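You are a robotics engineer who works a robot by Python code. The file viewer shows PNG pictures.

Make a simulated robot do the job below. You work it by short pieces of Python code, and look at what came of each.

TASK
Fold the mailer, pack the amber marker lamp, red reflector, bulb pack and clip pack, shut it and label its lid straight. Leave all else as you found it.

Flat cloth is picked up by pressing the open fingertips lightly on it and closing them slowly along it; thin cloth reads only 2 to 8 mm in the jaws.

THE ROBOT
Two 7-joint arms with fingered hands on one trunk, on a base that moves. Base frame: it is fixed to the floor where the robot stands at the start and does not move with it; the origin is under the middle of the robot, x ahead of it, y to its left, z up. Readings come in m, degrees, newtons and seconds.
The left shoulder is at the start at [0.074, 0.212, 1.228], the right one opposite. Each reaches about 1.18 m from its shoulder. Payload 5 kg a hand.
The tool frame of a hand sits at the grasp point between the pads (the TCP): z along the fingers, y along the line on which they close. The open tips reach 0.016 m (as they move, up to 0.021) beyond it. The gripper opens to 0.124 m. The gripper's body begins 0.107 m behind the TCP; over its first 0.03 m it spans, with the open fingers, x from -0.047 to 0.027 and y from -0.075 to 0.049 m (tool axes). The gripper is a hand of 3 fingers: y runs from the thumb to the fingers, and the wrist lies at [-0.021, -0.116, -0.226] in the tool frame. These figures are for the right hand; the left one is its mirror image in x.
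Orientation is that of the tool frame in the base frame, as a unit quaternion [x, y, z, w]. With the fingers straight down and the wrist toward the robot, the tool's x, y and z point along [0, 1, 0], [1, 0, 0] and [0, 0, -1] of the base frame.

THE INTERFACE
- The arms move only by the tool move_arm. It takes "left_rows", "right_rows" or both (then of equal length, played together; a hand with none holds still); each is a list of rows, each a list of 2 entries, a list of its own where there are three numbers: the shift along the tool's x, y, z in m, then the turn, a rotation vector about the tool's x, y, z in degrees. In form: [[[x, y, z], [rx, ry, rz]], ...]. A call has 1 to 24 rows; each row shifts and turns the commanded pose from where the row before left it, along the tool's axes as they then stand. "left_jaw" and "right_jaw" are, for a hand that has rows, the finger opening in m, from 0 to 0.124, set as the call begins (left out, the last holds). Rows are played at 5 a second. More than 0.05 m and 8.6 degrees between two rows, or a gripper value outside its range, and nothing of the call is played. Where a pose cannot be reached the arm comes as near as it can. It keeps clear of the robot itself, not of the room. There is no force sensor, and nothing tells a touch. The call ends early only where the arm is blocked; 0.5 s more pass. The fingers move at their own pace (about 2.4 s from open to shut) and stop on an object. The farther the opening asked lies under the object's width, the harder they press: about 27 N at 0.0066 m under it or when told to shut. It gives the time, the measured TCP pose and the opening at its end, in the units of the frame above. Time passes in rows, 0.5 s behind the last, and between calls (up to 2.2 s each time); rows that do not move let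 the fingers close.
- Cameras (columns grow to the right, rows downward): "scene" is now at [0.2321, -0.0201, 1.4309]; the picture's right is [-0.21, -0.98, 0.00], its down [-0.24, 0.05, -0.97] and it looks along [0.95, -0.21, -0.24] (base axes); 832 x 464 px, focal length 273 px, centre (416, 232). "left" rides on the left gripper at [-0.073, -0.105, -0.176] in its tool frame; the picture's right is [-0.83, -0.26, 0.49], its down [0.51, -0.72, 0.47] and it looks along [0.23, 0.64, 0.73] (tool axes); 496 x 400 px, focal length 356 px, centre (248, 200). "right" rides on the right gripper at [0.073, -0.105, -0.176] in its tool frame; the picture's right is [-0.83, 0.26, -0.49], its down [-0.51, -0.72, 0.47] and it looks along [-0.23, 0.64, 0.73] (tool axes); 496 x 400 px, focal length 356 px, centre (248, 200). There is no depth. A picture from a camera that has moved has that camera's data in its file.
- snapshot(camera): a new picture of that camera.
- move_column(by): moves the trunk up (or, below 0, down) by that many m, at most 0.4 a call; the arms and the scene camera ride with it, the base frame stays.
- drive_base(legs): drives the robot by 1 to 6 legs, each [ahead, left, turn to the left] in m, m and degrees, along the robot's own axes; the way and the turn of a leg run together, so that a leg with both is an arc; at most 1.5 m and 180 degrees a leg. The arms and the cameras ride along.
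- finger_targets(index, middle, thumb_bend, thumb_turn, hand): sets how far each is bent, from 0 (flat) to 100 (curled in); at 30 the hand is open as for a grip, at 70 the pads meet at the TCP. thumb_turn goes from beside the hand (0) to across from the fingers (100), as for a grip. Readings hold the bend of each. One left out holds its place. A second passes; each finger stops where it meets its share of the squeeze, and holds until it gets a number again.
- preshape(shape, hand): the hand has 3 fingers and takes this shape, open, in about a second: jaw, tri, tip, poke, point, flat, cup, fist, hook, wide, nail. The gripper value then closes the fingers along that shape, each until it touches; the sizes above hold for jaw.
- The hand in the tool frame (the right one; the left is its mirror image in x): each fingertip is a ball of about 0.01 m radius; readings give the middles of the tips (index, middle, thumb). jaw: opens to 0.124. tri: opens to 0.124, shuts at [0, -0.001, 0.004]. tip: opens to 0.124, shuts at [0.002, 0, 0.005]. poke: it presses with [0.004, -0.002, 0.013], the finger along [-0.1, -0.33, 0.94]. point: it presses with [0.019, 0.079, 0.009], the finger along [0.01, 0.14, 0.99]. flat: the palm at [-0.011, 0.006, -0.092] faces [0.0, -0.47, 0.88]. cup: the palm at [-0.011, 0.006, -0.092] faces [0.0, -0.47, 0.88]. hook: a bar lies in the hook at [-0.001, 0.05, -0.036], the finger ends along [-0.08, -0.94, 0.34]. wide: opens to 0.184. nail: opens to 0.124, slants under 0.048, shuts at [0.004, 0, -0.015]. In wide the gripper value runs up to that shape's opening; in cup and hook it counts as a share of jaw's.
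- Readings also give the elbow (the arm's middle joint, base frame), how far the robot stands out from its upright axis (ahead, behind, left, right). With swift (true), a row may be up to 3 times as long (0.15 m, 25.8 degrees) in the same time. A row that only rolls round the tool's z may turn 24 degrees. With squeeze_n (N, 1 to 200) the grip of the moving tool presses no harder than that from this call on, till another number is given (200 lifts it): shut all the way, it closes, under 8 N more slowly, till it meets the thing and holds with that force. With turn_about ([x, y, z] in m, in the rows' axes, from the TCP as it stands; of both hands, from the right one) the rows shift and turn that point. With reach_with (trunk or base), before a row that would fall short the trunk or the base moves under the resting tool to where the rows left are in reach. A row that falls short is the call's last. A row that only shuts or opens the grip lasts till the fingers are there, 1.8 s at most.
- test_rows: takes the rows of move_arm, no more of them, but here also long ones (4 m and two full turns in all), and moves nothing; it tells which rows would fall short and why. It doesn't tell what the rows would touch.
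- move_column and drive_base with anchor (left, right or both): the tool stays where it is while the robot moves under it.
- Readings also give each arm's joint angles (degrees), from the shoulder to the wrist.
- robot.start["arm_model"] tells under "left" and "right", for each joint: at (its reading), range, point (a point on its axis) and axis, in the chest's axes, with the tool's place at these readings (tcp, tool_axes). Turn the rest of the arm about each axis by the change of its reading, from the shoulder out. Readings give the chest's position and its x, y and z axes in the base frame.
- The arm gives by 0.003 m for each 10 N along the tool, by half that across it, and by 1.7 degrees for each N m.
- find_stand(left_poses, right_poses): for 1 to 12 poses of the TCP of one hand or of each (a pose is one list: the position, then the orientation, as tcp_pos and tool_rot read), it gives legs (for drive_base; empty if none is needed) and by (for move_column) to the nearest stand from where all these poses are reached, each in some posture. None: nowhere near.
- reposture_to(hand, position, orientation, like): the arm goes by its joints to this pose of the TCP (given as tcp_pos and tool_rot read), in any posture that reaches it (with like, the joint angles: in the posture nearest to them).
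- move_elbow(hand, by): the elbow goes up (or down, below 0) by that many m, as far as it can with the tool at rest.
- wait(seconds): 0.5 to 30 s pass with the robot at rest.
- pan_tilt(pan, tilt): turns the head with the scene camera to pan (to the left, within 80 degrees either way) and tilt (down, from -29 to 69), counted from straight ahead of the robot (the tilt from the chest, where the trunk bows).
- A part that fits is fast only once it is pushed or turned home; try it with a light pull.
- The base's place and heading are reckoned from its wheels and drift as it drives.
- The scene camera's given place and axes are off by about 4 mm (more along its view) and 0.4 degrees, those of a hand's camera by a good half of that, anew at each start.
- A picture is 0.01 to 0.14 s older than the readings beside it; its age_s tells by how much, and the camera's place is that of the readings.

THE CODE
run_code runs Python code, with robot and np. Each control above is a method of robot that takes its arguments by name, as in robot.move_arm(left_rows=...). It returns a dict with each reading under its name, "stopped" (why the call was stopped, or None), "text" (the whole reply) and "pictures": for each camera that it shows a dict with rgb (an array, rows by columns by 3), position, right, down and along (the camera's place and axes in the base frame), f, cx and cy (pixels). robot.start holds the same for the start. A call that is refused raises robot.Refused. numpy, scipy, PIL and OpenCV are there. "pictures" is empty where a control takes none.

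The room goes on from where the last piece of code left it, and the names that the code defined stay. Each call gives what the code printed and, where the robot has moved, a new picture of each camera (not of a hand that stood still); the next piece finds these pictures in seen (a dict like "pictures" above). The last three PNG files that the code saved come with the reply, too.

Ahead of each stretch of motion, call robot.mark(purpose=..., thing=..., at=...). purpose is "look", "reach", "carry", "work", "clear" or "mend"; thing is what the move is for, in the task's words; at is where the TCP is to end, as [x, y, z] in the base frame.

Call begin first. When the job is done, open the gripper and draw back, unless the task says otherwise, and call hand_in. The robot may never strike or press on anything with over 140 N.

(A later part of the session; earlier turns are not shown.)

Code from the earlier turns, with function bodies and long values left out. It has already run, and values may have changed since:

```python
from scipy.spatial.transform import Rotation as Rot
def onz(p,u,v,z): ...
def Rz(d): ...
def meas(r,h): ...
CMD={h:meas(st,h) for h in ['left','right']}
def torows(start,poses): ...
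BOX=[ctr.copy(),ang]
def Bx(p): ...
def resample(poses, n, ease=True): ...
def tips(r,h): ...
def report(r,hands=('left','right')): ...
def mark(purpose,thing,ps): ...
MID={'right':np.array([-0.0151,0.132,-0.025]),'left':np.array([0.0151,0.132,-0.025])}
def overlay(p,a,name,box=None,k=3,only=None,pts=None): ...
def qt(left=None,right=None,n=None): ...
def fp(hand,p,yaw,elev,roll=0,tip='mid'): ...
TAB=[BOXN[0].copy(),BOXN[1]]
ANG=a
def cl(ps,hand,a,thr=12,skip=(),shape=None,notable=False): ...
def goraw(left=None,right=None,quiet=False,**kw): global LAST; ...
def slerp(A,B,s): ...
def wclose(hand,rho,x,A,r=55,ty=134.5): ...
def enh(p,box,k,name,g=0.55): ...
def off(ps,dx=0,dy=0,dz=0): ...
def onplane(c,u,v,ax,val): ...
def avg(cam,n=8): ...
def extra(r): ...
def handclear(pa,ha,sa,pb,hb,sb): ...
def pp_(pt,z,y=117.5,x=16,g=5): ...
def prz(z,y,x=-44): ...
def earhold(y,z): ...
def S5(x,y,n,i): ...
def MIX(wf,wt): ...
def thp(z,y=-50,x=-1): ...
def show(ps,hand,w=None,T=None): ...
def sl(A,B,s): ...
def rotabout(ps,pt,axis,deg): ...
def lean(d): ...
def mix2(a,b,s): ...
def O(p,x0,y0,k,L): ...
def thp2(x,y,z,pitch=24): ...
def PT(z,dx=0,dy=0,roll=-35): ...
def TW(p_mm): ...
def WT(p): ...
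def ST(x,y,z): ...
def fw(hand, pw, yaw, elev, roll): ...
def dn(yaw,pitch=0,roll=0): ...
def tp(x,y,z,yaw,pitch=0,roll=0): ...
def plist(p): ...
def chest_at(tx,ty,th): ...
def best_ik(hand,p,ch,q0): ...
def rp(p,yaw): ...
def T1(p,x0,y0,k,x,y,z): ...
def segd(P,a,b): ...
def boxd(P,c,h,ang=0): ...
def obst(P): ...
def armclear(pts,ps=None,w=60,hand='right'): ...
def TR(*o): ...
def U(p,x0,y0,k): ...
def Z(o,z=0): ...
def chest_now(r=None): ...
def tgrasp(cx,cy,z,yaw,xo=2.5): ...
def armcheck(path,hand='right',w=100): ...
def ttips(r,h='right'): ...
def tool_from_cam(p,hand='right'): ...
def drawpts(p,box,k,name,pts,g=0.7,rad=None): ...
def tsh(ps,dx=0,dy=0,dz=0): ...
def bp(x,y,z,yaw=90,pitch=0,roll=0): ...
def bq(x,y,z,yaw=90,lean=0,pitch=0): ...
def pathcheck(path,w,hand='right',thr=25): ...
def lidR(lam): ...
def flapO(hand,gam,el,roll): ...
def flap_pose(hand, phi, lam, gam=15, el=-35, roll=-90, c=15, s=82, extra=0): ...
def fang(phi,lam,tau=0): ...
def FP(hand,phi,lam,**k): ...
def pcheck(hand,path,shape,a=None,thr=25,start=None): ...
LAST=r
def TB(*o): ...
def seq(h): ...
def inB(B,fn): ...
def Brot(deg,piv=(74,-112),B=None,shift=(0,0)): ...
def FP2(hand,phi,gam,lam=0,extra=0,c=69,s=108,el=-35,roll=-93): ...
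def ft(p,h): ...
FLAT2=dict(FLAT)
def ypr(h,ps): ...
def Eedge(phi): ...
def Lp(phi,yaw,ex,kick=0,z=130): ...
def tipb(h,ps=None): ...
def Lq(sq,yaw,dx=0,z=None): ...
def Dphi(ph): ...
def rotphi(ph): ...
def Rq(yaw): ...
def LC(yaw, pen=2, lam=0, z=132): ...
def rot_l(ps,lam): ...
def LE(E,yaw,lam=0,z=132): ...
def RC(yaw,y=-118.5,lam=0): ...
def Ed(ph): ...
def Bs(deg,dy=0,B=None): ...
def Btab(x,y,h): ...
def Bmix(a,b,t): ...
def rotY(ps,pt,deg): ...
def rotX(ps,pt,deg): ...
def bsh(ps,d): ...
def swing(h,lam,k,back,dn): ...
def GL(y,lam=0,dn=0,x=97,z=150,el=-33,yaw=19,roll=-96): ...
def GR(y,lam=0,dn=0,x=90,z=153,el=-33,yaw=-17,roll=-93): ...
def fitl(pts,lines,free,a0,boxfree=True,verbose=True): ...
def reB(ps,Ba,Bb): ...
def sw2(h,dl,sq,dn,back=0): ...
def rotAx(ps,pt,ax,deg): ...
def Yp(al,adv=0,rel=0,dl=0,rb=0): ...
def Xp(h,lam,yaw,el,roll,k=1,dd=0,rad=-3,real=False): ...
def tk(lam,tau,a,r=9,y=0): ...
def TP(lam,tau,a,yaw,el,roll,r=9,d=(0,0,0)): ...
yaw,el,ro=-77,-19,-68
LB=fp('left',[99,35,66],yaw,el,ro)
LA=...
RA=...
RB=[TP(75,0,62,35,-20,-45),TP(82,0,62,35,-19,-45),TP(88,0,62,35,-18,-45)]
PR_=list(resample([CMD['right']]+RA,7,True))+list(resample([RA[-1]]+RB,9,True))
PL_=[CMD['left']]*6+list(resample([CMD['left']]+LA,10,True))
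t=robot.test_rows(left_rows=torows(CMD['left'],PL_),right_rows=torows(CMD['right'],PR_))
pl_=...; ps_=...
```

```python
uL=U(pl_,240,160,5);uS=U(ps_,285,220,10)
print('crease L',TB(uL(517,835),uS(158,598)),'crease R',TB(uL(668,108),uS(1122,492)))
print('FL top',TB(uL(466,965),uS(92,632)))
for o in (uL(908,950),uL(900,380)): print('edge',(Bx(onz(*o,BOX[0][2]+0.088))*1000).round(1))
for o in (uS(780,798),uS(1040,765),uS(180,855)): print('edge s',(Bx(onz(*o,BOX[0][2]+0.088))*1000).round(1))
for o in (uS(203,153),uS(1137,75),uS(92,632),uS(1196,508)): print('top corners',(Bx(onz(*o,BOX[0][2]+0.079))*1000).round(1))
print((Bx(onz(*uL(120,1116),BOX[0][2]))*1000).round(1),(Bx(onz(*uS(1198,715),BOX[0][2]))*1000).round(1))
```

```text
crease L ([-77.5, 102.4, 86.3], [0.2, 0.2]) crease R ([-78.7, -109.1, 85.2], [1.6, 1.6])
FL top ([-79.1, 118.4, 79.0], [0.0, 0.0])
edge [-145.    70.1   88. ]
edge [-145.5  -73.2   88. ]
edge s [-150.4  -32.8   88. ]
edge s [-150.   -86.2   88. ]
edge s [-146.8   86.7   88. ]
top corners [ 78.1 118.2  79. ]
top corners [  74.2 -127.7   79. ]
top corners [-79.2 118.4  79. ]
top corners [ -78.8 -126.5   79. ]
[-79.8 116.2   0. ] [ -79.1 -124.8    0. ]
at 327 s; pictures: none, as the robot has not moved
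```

```python
BOX[0]=BOX[0]+Rz(BOX[1])@np.array([-0.002,-0.004,0]);BOX[1]-=0.4
print(tipb('right'),tipb('left'),ypr('right',CMD['right']))
YC=tipb('right')[1];B17=[BOX[0].copy(),BOX[1]]
TS=[(90,1,60,-18,-45,1),(90,9,59.5,-17,-46,4),(89.5,20,58.5,-15,-48,8),(89,34,57,-12,-51,12),(88.5,47,55.5,-9,-54,14),(87.5,59,54,-6,-57,15),(85.5,69,53,-3,-60,15),(82,78,52,0,-63,15)]
RC_=[TP(l_,t_,a,35.4,el_,ro_,d=(dx,0,0)) for l_,t_,a,el_,ro_,dx in TS]
print(np.linalg.norm(np.array(torows(CMD['right'],RC_)),axis=2).max(0),qt(right=RC_))
mark('work','mailer tuck flap',RC_[-1])
r=goraw(right=RC_,quiet=True)
BOX[0]=BOX[0]+Rz(BOX[1])@np.array([0.013,0,0]);ANG.update(lid=82,tuck=78);report(r)
ps_=avg('scene');pl_=avg('left');pr_=avg('right')
overlay(ps_,ANG,'a.png',(250,190,450,340),6)
overlay(pl_,ANG,'b.png',None,2)
overlay(pr_,ANG,'c.png',None,2)
```

```text
[-132.73854442   33.07412366   96.89229698] [100.72526955  39.70415689  66.        ] [ 35.4 -18.  -45. ]
[0.0165752  4.24239834] (5, 'ok')
t 329.1 stopped None
left tcp [-13.1 124.9  86.4] err [4.9 2.8 2.9] [-1.4 -0.1 -0.3] w 0.0 flat [0.0, 0.0, 32.0, 0.0]
   tips [[81.8, 46.2, 101.5], [96.1, 44.4, 70.3], [57.8, 84.2, 150.5]] tool [[-0.016, 0.1191, -0.0313], [0.0148, 0.1333, -0.0258], [-0.0513, 0.0694, -0.0578]]
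   q [73.9, 55.7, -49.8, 78.8, -49.2, 77.8, 170.3] elb [0.4794, 0.6231, 1.0401]
right tcp [-233.2   38.    31.4] err [-3.3 -1.2  1.6] [-0.3 -0.4 -1. ] w 0.0004 flat [0.0, 4.0, 70.0, 0.0]
   tips [[-121.6, 36.5, 86.5], [-108.0, 37.7, 52.9], [-177.6, 15.9, 115.5]] tool [[0.0169, 0.1195, -0.0308], [-0.0162, 0.1249, -0.0169], [0.0505, 0.069, -0.0577]]
   q [62.3, 41.9, -77.7, 124.8, -6.5, -16.6, 113.7] elb [0.5739, -0.4693, 0.92]
at 329 s; pictures: scene, right, left, a.png, b.png, c.png
```

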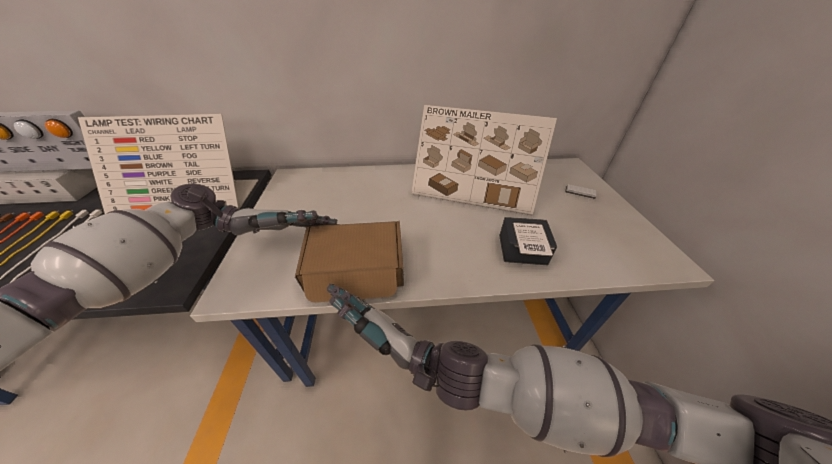

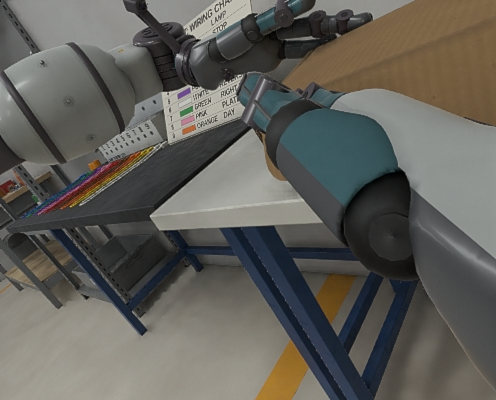

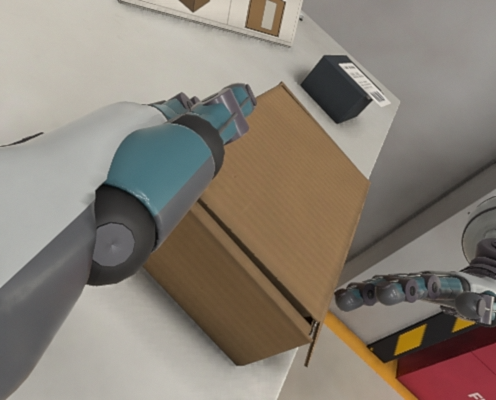

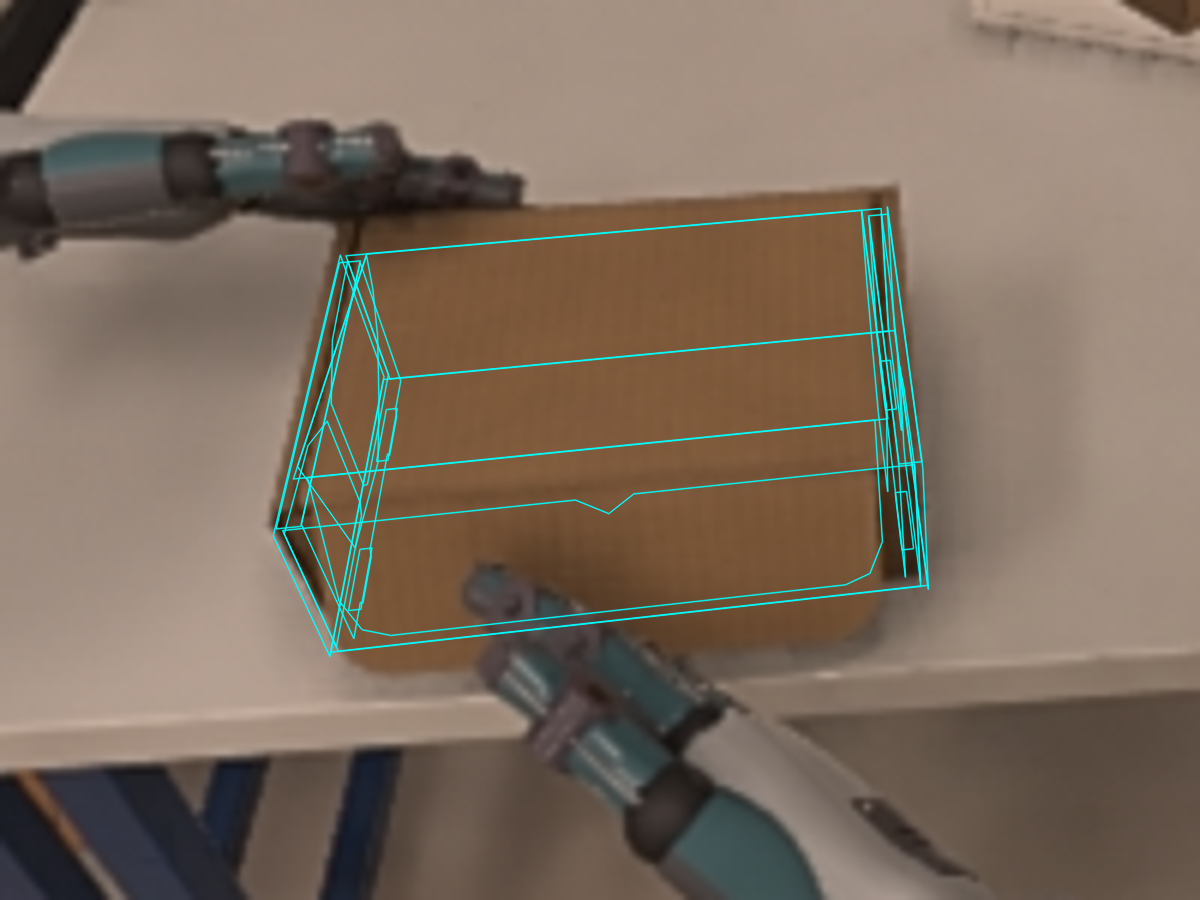

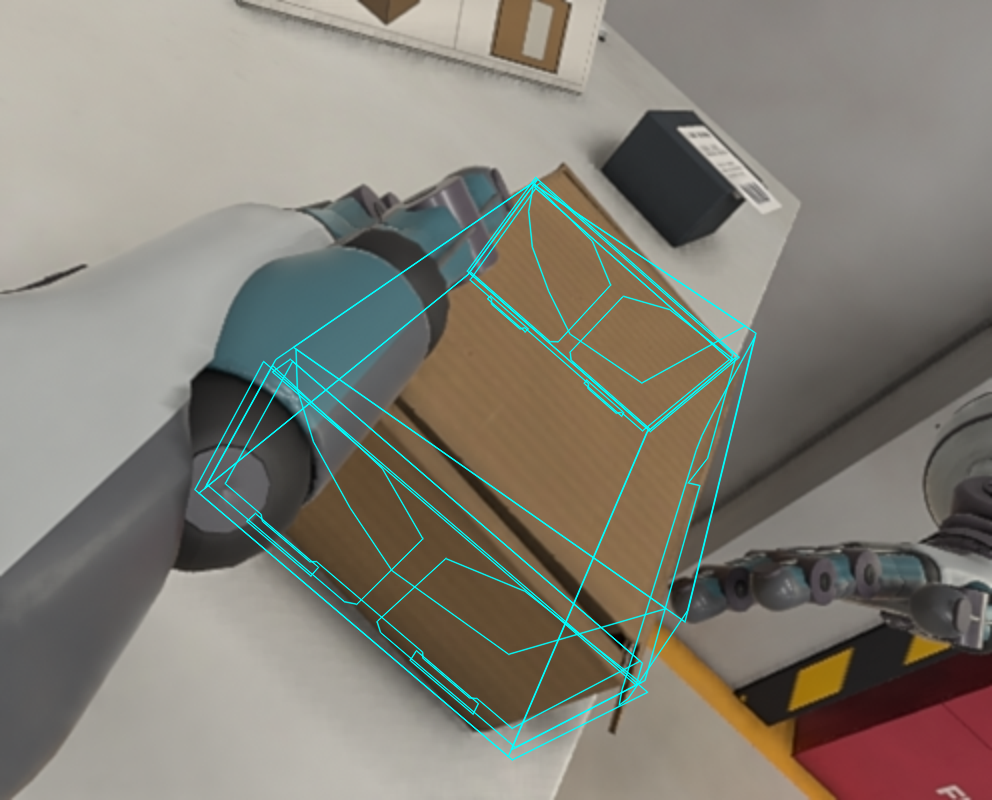

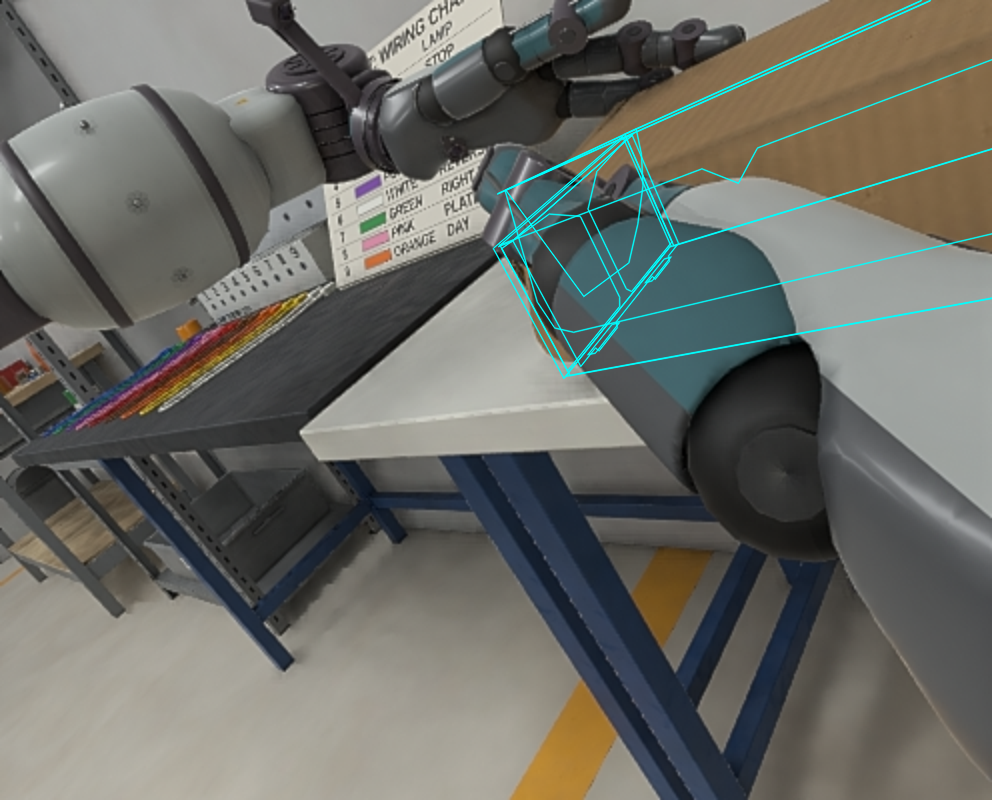

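```python
enh(pl_,(200,60,420,400),4,'b.png',0.6)
enh(ps_,(285,210,415,315),10,'a.png',0.7)
```

```text
at 329 s; pictures: b.png, a.png
```

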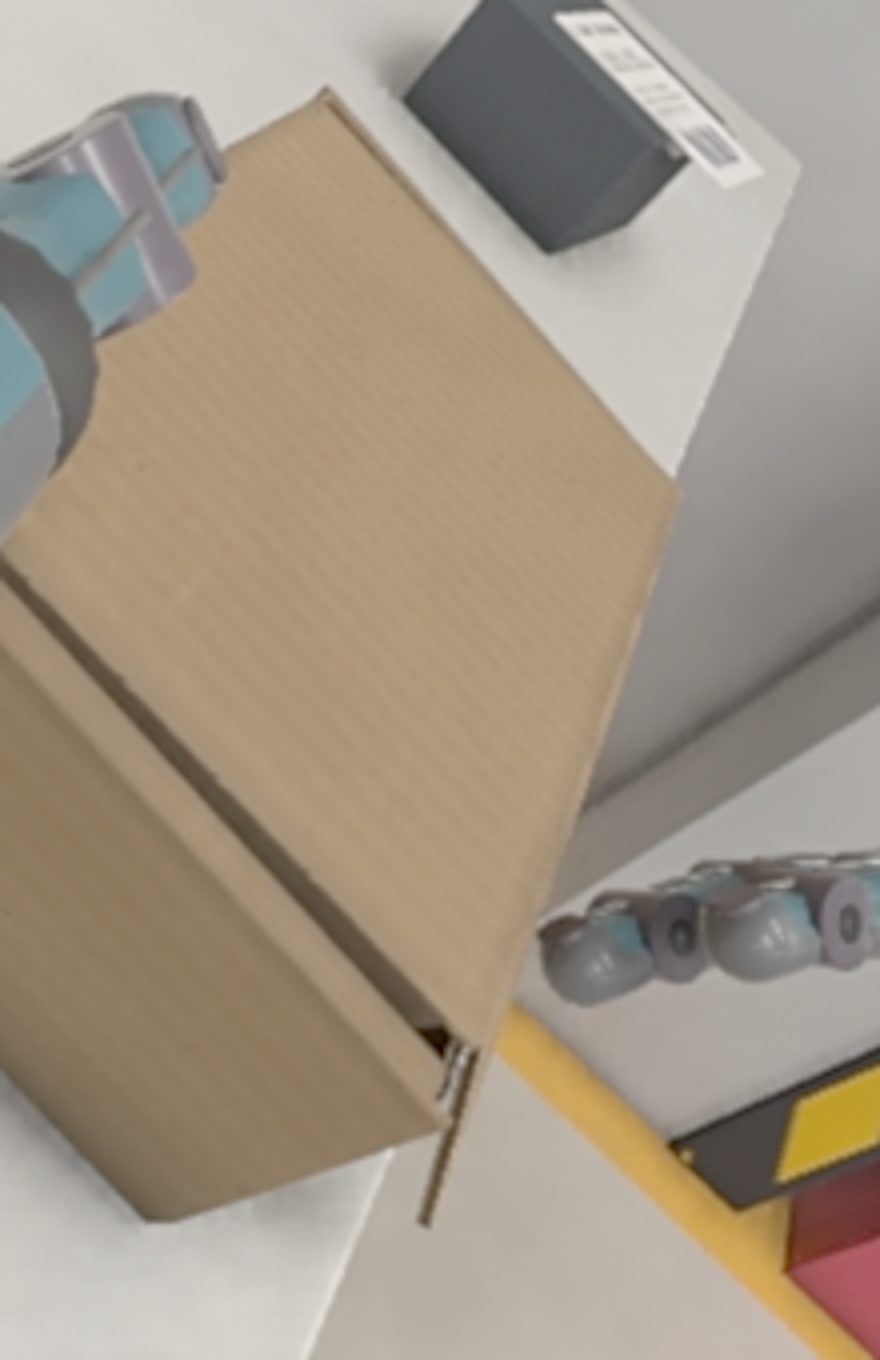

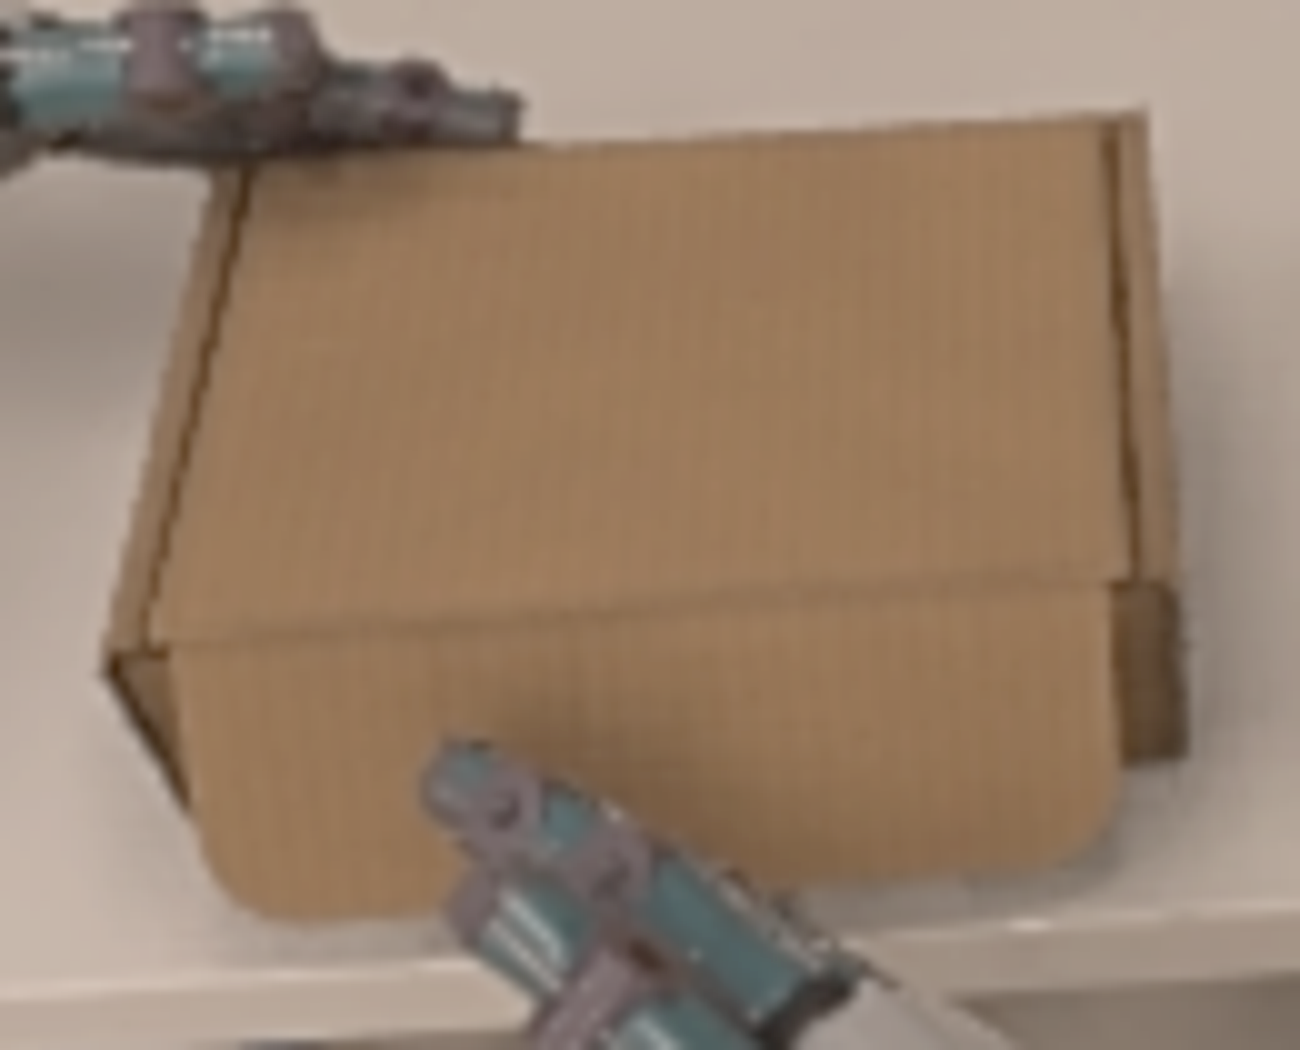

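```python
uL=U(pl_,200,60,4);uS=U(ps_,285,210,10)
print('BR top',TB(uL(327,86),uS(1146,105)))
print('FL top',TB(uL(446,1128),uS(103,672)))
print('crease L',TB(uL(480,1048),uS(168,647)),'crease R',TB(uL(683,492),uS(1135,578)))
print('tuck L corner',TB(uL(425,1226),uS(250,912)))
print('FL bot',(Bx(onz(*uL(155,1221),BOX[0][2]))*1000).round(1),'FR bot',(Bx(onz(*uS(1189,758),BOX[0][2]))*1000).round(1))
report(LAST)
```

```text
BR top ([72.2, -126.8, 94.8], [1.7, 1.7])
FL top ([-71.4, 124.3, 76.0], [0.0, 0.0])
crease L ([-70.2, 109.7, 80.2], [0.7, 0.7]) crease R ([-80.4, -109.5, 80.8], [0.7, 0.7])
tuck L corner ([-103.1, 100.4, 23.5], [0.3, 0.3])
FL bot [-61.7 122.1   0. ] FR bot [ -71.6 -120.9    0. ]
t 329.1 stopped None
left tcp [-13.1 124.9  86.4] err [4.9 2.8 2.9] [-1.4 -0.1 -0.3] w 0.0 flat [0.0, 0.0, 32.0, 0.0]
   tips [[81.8, 46.2, 101.5], [96.1, 44.4, 70.3], [57.8, 84.2, 150.5]] tool [[-0.016, 0.1191, -0.0313], [0.0148, 0.1333, -0.0258], [-0.0513, 0.0694, -0.0578]]
   q [73.9, 55.7, -49.8, 78.8, -49.2, 77.8, 170.3] elb [0.4794, 0.6231, 1.0401]
right tcp [-233.2   38.    31.4] err [-3.3 -1.2  1.6] [-0.3 -0.4 -1. ] w 0.0004 flat [0.0, 4.0, 70.0, 0.0]
   tips [[-121.6, 36.5, 86.5], [-108.0, 37.7, 52.9], [-177.6, 15.9, 115.5]] tool [[0.0169, 0.1195, -0.0308], [-0.0162, 0.1249, -0.0169], [0.0505, 0.069, -0.0577]]
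   q [62.3, 41.9, -77.7, 124.8, -6.5, -16.6, 113.7] elb [0.5739, -0.4693, 0.92]
at 329 s; pictures: none, as the robot has not moved
```

```python
B18=[BOX[0].copy(),BOX[1]]
B19=[BOX[0]+Rz(BOX[1])@np.array([0.0103,0.0,0]),BOX[1]-2.3]
L0=CMD['left'];R0=CMD['right']
print(tipb('left'),tipb('right'),inB(B19,lambda:(tipb('left'),tipb('right'))))
YC=34
def cand(yaw,el,ro):
    return inB(B19,lambda:TP(89,54,45,yaw,el,ro,r=8))
for o in [(18,22,-10),(20,15,-5),(15,25,-15),(10,25,-15),(25,20,0),(5,20,-20)]:
    p=cand(*o);e=Rz(-B19[1])@p[1]@np.array([0,0.88,0.47]);n_=Rz(-B19[1])@p[1]@np.array([0,-0.47,0.88])
    rest=[inB(B19,lambda:TP(l_,t_,46,o[0],o[1]+de,o[2])) for l_,t_,de in [(80,80,3),(62,95,6),(57,113,8),(70,104,8)]]
    print(o,'p.e,p.n at 55/85',[(round(float(np.dot(e,v)),2),round(float(np.dot(n_,v)),2)) for v in ([0.82,0,-0.57],[0.99,0,-0.1])],qt(right=[p]),qt(right=[p]+rest),armcheck([p],'right'),inB(B19,lambda:cl(p,'right',dict(ANG,lid=89,tuck=54),14,shape=FLAT2)))
```

```text
[87.72526955 39.70415689 66.        ] [-97.19203028  33.07412366  54.60316037] (array([75.76949639, 42.77938588, 66.        ]), array([-108.73275805,   28.73363113,   54.60316037]))
(18, 22, -10) p.e,p.n at 55/85 [(0.51, 0.76), (0.83, 0.38)] (10, 'ok') (13, 'ok') (10, [48.0, 26.0, -79.0, 115.0, -59.0, -53.0, 93.0], [-430.0, -670.0, -8.0], {'table': (67, 'palmA')}) [(0, 'mid', 'tuck')]
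(20, 15, -5) p.e,p.n at 55/85 [(0.6, 0.72), (0.87, 0.31)] (10, 'ok') (13, 'ok') (10, [57.0, 28.0, -86.0, 121.0, -46.0, -62.0, 85.0], [-379.0, -690.0, 24.0], {'table': (73, 'palmA')}) [(0, 'mid', 'tuck')]
(15, 25, -15) p.e,p.n at 55/85 [(0.48, 0.77), (0.82, 0.41)] (10, 'ok') (13, 'ok') (10, [43.0, 23.0, -74.0, 112.0, -67.0, -49.0, 99.0], [-461.0, -648.0, -27.0], {'table': (66, 'palmA')}) [(0, 'mid', 'tuck')]
(10, 25, -15) p.e,p.n at 55/85 [(0.49, 0.79), (0.84, 0.44)] (10, 'ok') (13, 'ok') (10, [44.0, 21.0, -76.0, 111.0, -68.0, -56.0, 99.0], [-455.0, -628.0, -32.0], {'table': (68, 'palmA')}) [(0, 'mid', 'tuck')]
(25, 20, 0) p.e,p.n at 55/85 [(0.5, 0.79), (0.81, 0.4)] (11, 'ok') (14, 'ok') (11, [55.0, 30.0, -83.0, 118.0, -53.0, -54.0, 85.0], [-397.0, -702.0, 22.0], {'table': (65, 'palmA')}) [(0, 'mid', 'tuck')]
(5, 20, -20) p.e,p.n at 55/85 [(0.57, 0.74), (0.89, 0.37)] (10, 'ok') (13, 'ok') (10, [45.0, 19.0, -78.0, 113.0, -61.0, -63.0, 98.0], [-445.0, -612.0, -34.0], {'table': (73, 'palmA')}) [(0, 'mid', 'tuck')]
at 329 s; pictures: scene
```

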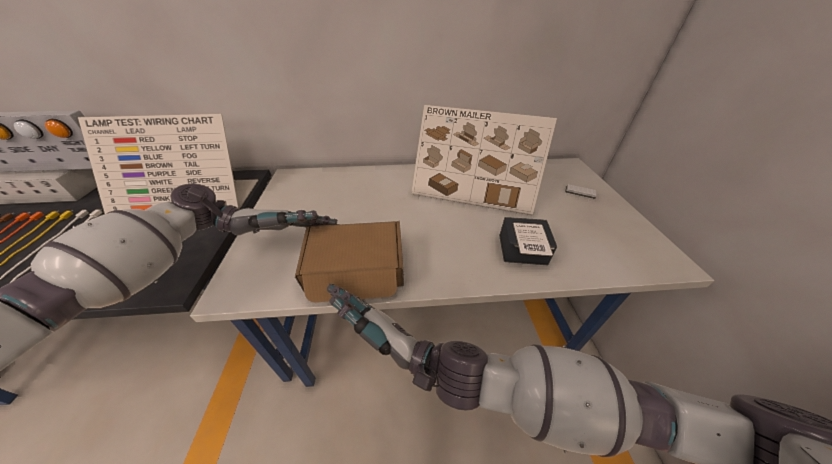

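```python
for o in [(15,28,-15),(20,28,-10),(22,28,-5)]:
    p=cand(*o)
    rest=[inB(B19,lambda:TP(l_,t_,46,o[0],o[1]+de,o[2])) for l_,t_,de in [(80,80,5),(62,95,9),(57,113,10),(70,104,10)]]
    print(o,qt(right=[p]),qt(right=[p]+rest),armcheck([p],'right'),armcheck([p]+rest,'right'),inB(B19,lambda:[cl(q,'right',dict(ANG,lid=l_,tuck=t_),14,shape=FLAT2) for q,(l_,t_) in zip([p]+rest,[(89,54),(80,80),(62,95),(57,113),(70,104)])]))
```

```text
(15, 28, -15) (10, 'ok') (13, 'ok') (10, [41.0, 22.0, -72.0, 110.0, -73.0, -47.0, 103.0], [-473.0, -640.0, -33.0], {'table': (63, 'palmA')}) (13, [46.0, 21.0, -73.0, 103.0, -86.0, -47.0, 116.0], [-434.0, -628.0, -26.0], {'table': (31, 'palmA')}) [[(0, 'mid', 'tuck')], [(1, 'mid', 'tuck'), (9, 'mid', 'front')], [(1, 'mid', 'tuck')], [(1, 'mid', 'tuck')], [(-2, 'mid', 'front'), (1, 'mid', 'tuck')]]
(20, 28, -10) (11, 'ok') (14, 'ok') (11, [43.0, 25.0, -73.0, 111.0, -72.0, -44.0, 100.0], [-466.0, -660.0, -23.0], {'table': (61, 'palmA')}) (14, [47.0, 23.0, -73.0, 104.0, -86.0, -44.0, 115.0], [-430.0, -645.0, -18.0], {'table': (29, 'palmA')}) [[(0, 'mid', 'tuck')], [(1, 'mid', 'tuck'), (9, 'mid', 'front')], [(1, 'mid', 'tuck')], [(1, 'mid', 'tuck')], [(-2, 'mid', 'front'), (1, 'mid', 'tuck')]]
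(22, 28, -5) (11, 'ok') (14, 'ok') (11, [45.0, 26.0, -75.0, 111.0, -71.0, -46.0, 97.0], [-453.0, -669.0, -16.0], {'table': (60, 'palmA')}) (14, [49.0, 23.0, -75.0, 104.0, -85.0, -46.0, 111.0], [-419.0, -652.0, -12.0], {'table': (28, 'palmA')}) [[(0, 'mid', 'tuck')], [(1, 'mid', 'tuck'), (9, 'mid', 'front')], [(1, 'mid', 'tuck')], [(1, 'mid', 'tuck')], [(-2, 'mid', 'front'), (1, 'mid', 'tuck')]]
at 329 s; pictures: scene
```

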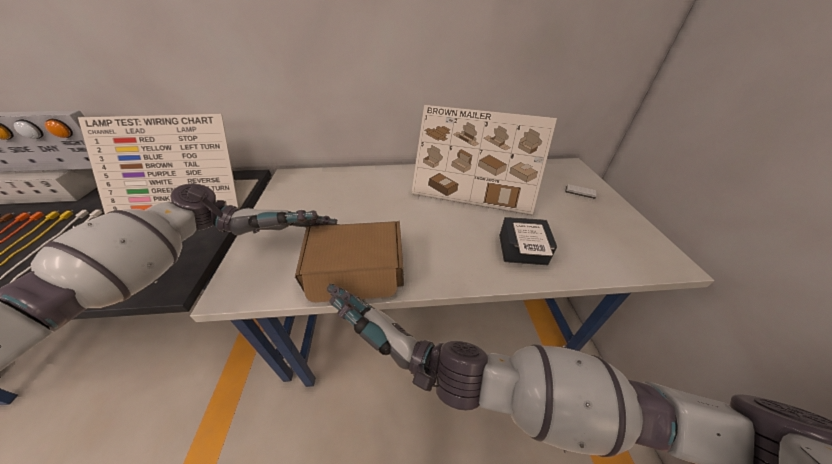

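```python
pE=cand(17,28,-14)
tS=R0[0]+R0[1]@MID['right'];tE=pE[0]+pE[1]@MID['right']
fr=np.cumsum([0.6,1,1,1,1,1,1,1,0.85,0.45]);fr/=fr[-1]
rv=Rot.from_matrix(R0[1].T@pE[1]).as_rotvec()
PR_=[]
for f in fr:
    A_=R0[1]@Rot.from_rotvec(rv*f).as_matrix();PR_.append((tS+(tE-tS)*f-A_@MID['right'],A_))
fl=[0.15,0.45,0.75,0.95,1,1,1,1,1,1]
PL_=[bsh(L0,[8*f,0,-14.5*f]) for f in fl]
print(np.linalg.norm(np.array(torows(CMD['right'],PR_)),axis=2).max(0))
mark('mend','mailer tuck flap',PR_[-1])
r=goraw(left=PL_,right=PR_,quiet=True)
BOX[:]=B19;ANG.update(lid=89,tuck=54);report(r)
ps_=avg('scene');pl_=avg('left');pr_=avg('right')
overlay(ps_,ANG,'a.png',(285,210,415,315),10)
overlay(pl_,ANG,'b.png',(200,60,420,400),4)
overlay(pr_,ANG,'c.png',None,2)
```

```text
[0.01447019 7.13021476]
t 331.6 stopped None
left tcp [-23.9 122.7  70.3] err [1.3 1.5 1.3] [-1.3  0.   0.7] w 0.0 flat [1.0, 0.0, 32.0, 0.0]
   tips [[68.8, 45.6, 87.2], [84.6, 46.6, 55.4], [47.5, 84.8, 135.5]] tool [[-0.0178, 0.1172, -0.0276], [0.015, 0.1303, -0.024], [-0.0513, 0.0694, -0.0578]]
   q [73.5, 54.3, -50.0, 76.6, -49.3, 78.4, 167.9] elb [0.4852, 0.6163, 1.0322]
right tcp [-174.7   49.7  -63. ] err [-3.5 -1.5  3.7] [-0.9 -0.1 -0.3] w 0.0004 flat [0.0, 0.0, 70.0, 0.0]
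   tips [[-137.0, 57.6, 55.5], [-113.8, 30.5, 59.4], [-198.1, 73.0, 34.7]] tool [[0.0169, 0.1195, -0.0308], [-0.0157, 0.1343, -0.0279], [0.0505, 0.069, -0.0577]]
   q [39.3, 23.0, -69.6, 110.6, -75.6, -42.7, 103.4] elb [0.4418, -0.3412, 0.7857]
at 332 s; pictures: scene, right, left, a.png, b.png, c.png
```

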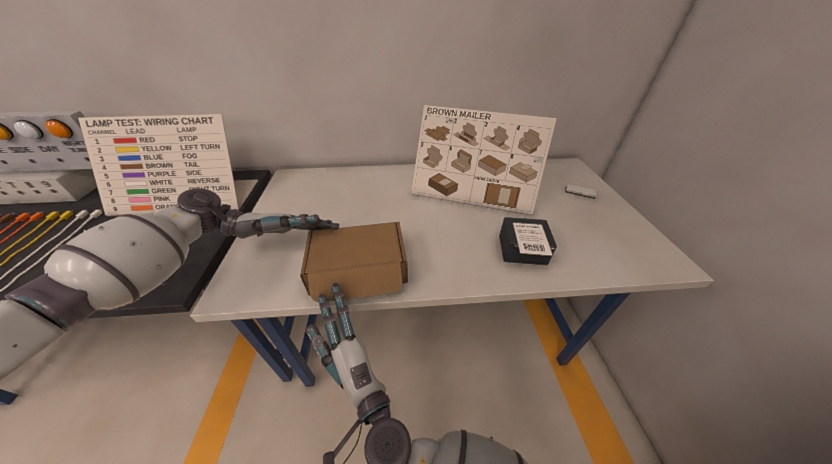

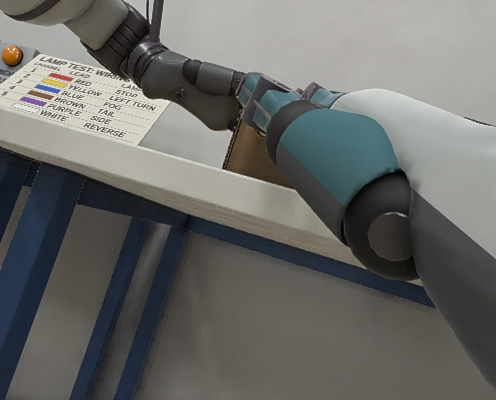

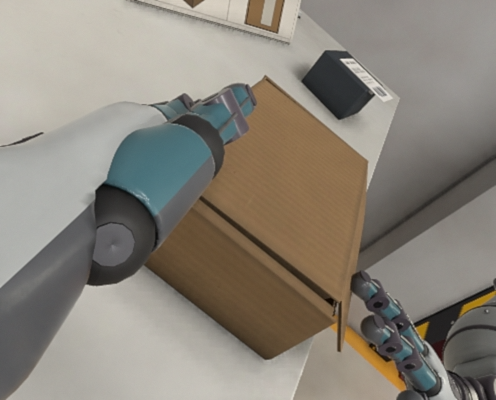

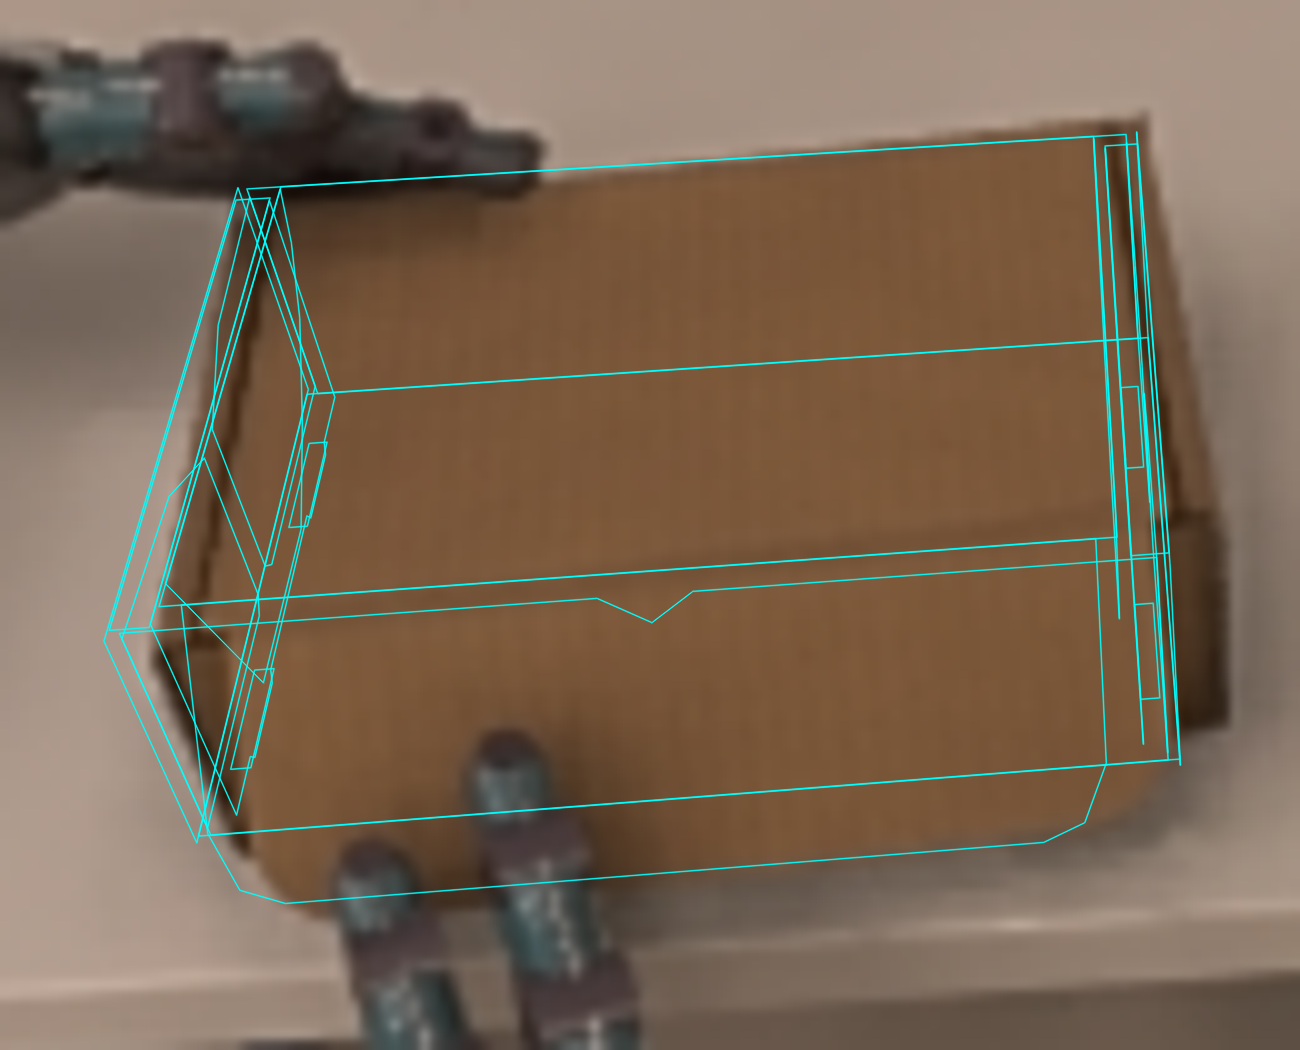

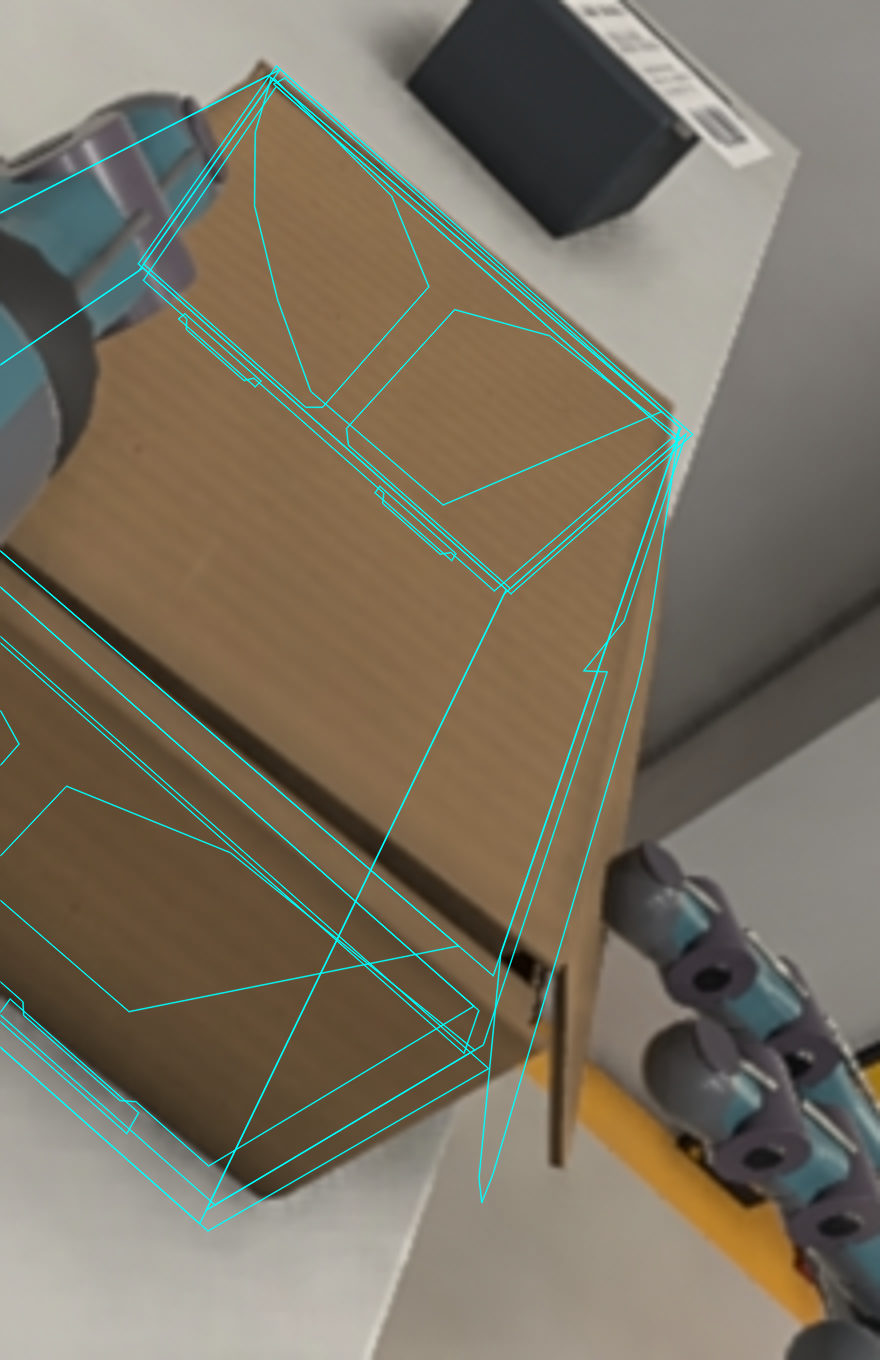

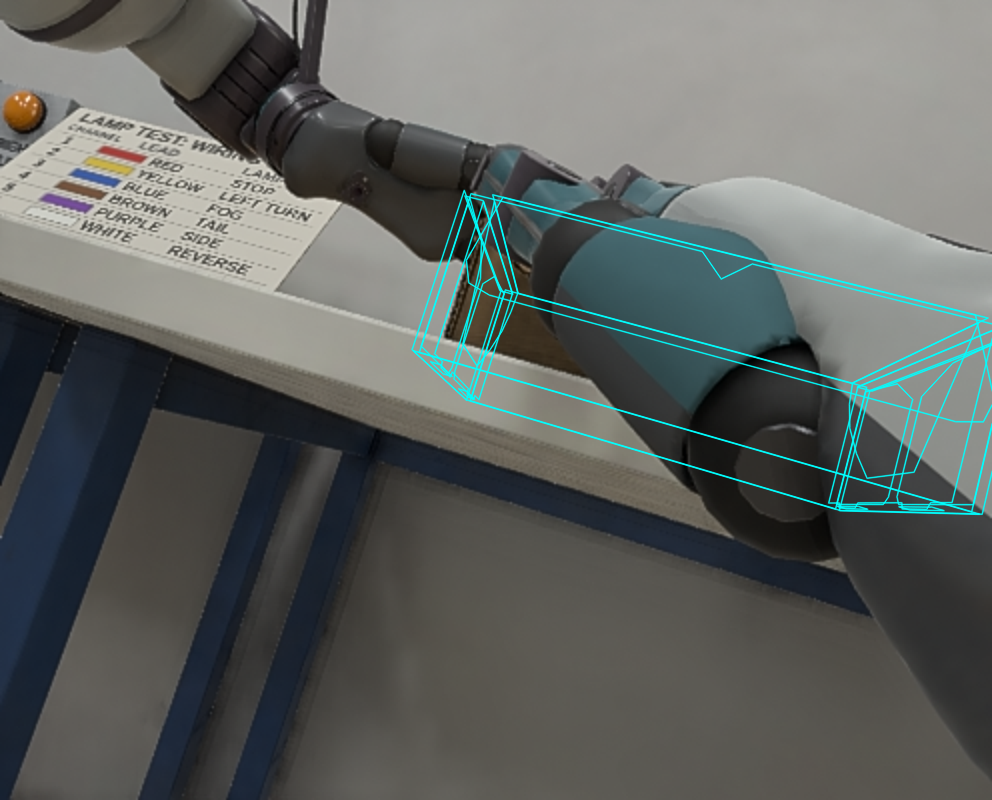

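```python
uL=U(pl_,200,60,4);uS=U(ps_,285,210,10)
print('BR top',TB(uL(261,60),uS(1148,110)))
pt=O(ps_,285,210,10,[(1232,722,'base',3),(1225,520,'front',5),(152,655,'front',1),(228,635,'tuck',0),(1165,503,'tuck',7)])
pt[0]=pt[0][:3]+('front',6)
pt+=O(pl_,200,60,4,[(272,1202,'base',0),(558,965,'tuck',0),(555,1166,'tuck',2)])
ln=O(ps_,285,210,10,[(600,178,'lid',(0,3)),(1050,125,'lid',(0,3)),(650,885,'tuck',(3,4)),(1050,830,'tuck',(3,4))])
a_,b_=fitl(pt,ln,['lid','tuck'],dict(ANG))
BOX[:]=b_;ANG.update(a_);B20=[BOX[0].copy(),BOX[1]]
print(WT(BOX[0]).round(1),BOX[1]-TAB[1]);report(LAST)
def ontuck(p,a=None):
    a=a or ANG;l_,t_=np.radians(a['lid']),np.radians(a['lid']+a['tuck'])
    d=np.array([p[0]-(77-150*np.sin(l_)),p[2]-(79+150*np.cos(l_))]);return round(d@[-np.sin(t_),np.cos(t_)],1),round(d@[np.cos(t_),np.sin(t_)],1)
print('tip on tuck',ontuck(tips(LAST,'right')[1]),'cmd',ontuck(tipb('right')),tipb('right'),tipb('left'),ypr('right',CMD['right']))
print(cl(meas(LAST,'left'),'left',ANG,12,shape=FLAT2))
overlay(ps_,ANG,'a.png',(285,210,415,315),10)
overlay(pl_,ANG,'b.png',(200,60,420,400),4)
```

```text
BR top ([85.5, -125.3, 77.0], [2.4, 2.4])
{'lid': 89.5, 'tuck': 50.5, 'dx': -1.1, 'dy': -6.9, 'rot': 5.1} res [-1.5  0.2 -1.5  0.2  2.   1.2  0.7  0.3 -1.6  0.8  0.3 -0.   0.2 -2.1 -0.1  0.2 -0.3 -0.4  0.6 -0.1]
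[  90.9 -167.7   -2. ] 6.001722481325036
t 331.6 stopped None
left tcp [-11.2 131.1  70.3] err [1.4 1.4 1.3] [-1.3  0.   0.7] w 0.0 flat [1.0, 0.0, 32.0, 0.0]
   tips [[74.3, 46.1, 87.2], [90.1, 45.7, 55.4], [56.5, 87.0, 135.5]] tool [[-0.0178, 0.1172, -0.0276], [0.015, 0.1303, -0.024], [-0.0513, 0.0694, -0.0578]]
   q [73.5, 54.3, -50.0, 76.6, -49.3, 78.4, 167.9] elb [0.4852, 0.6163, 1.0322]
right tcp [-167.9   71.9  -63. ] err [-3.6 -1.2  3.7] [-0.9 -0.1 -0.3] w 0.0004 flat [0.0, 0.0, 70.0, 0.0]
   tips [[-129.6, 76.4, 55.5], [-108.9, 47.3, 59.4], [-189.1, 97.2, 34.7]] tool [[0.0169, 0.1195, -0.0308], [-0.0157, 0.1343, -0.0279], [0.0505, 0.069, -0.0577]]
   q [39.3, 23.0, -69.6, 110.6, -75.6, -42.7, 103.4] elb [0.4418, -0.3412, 0.7857]
tip on tuck (np.float64(39.0), np.float64(14.2)) cmd (np.float64(41.0), np.float64(4.1)) [-102.48214374   50.25877864   51.39650573] [88.97411025 42.21544779 51.5       ] [ 11.9  28.  -14. ]
[(-3, 'idx', 'back'), (-3, 'idx', 'lid'), (2, 'mid', 'back'), (2, 'mid', 'lid'), (3, 'mid', 'oL'), (4, 'mid', 'dL')]
at 332 s; pictures: a.png, b.png
```

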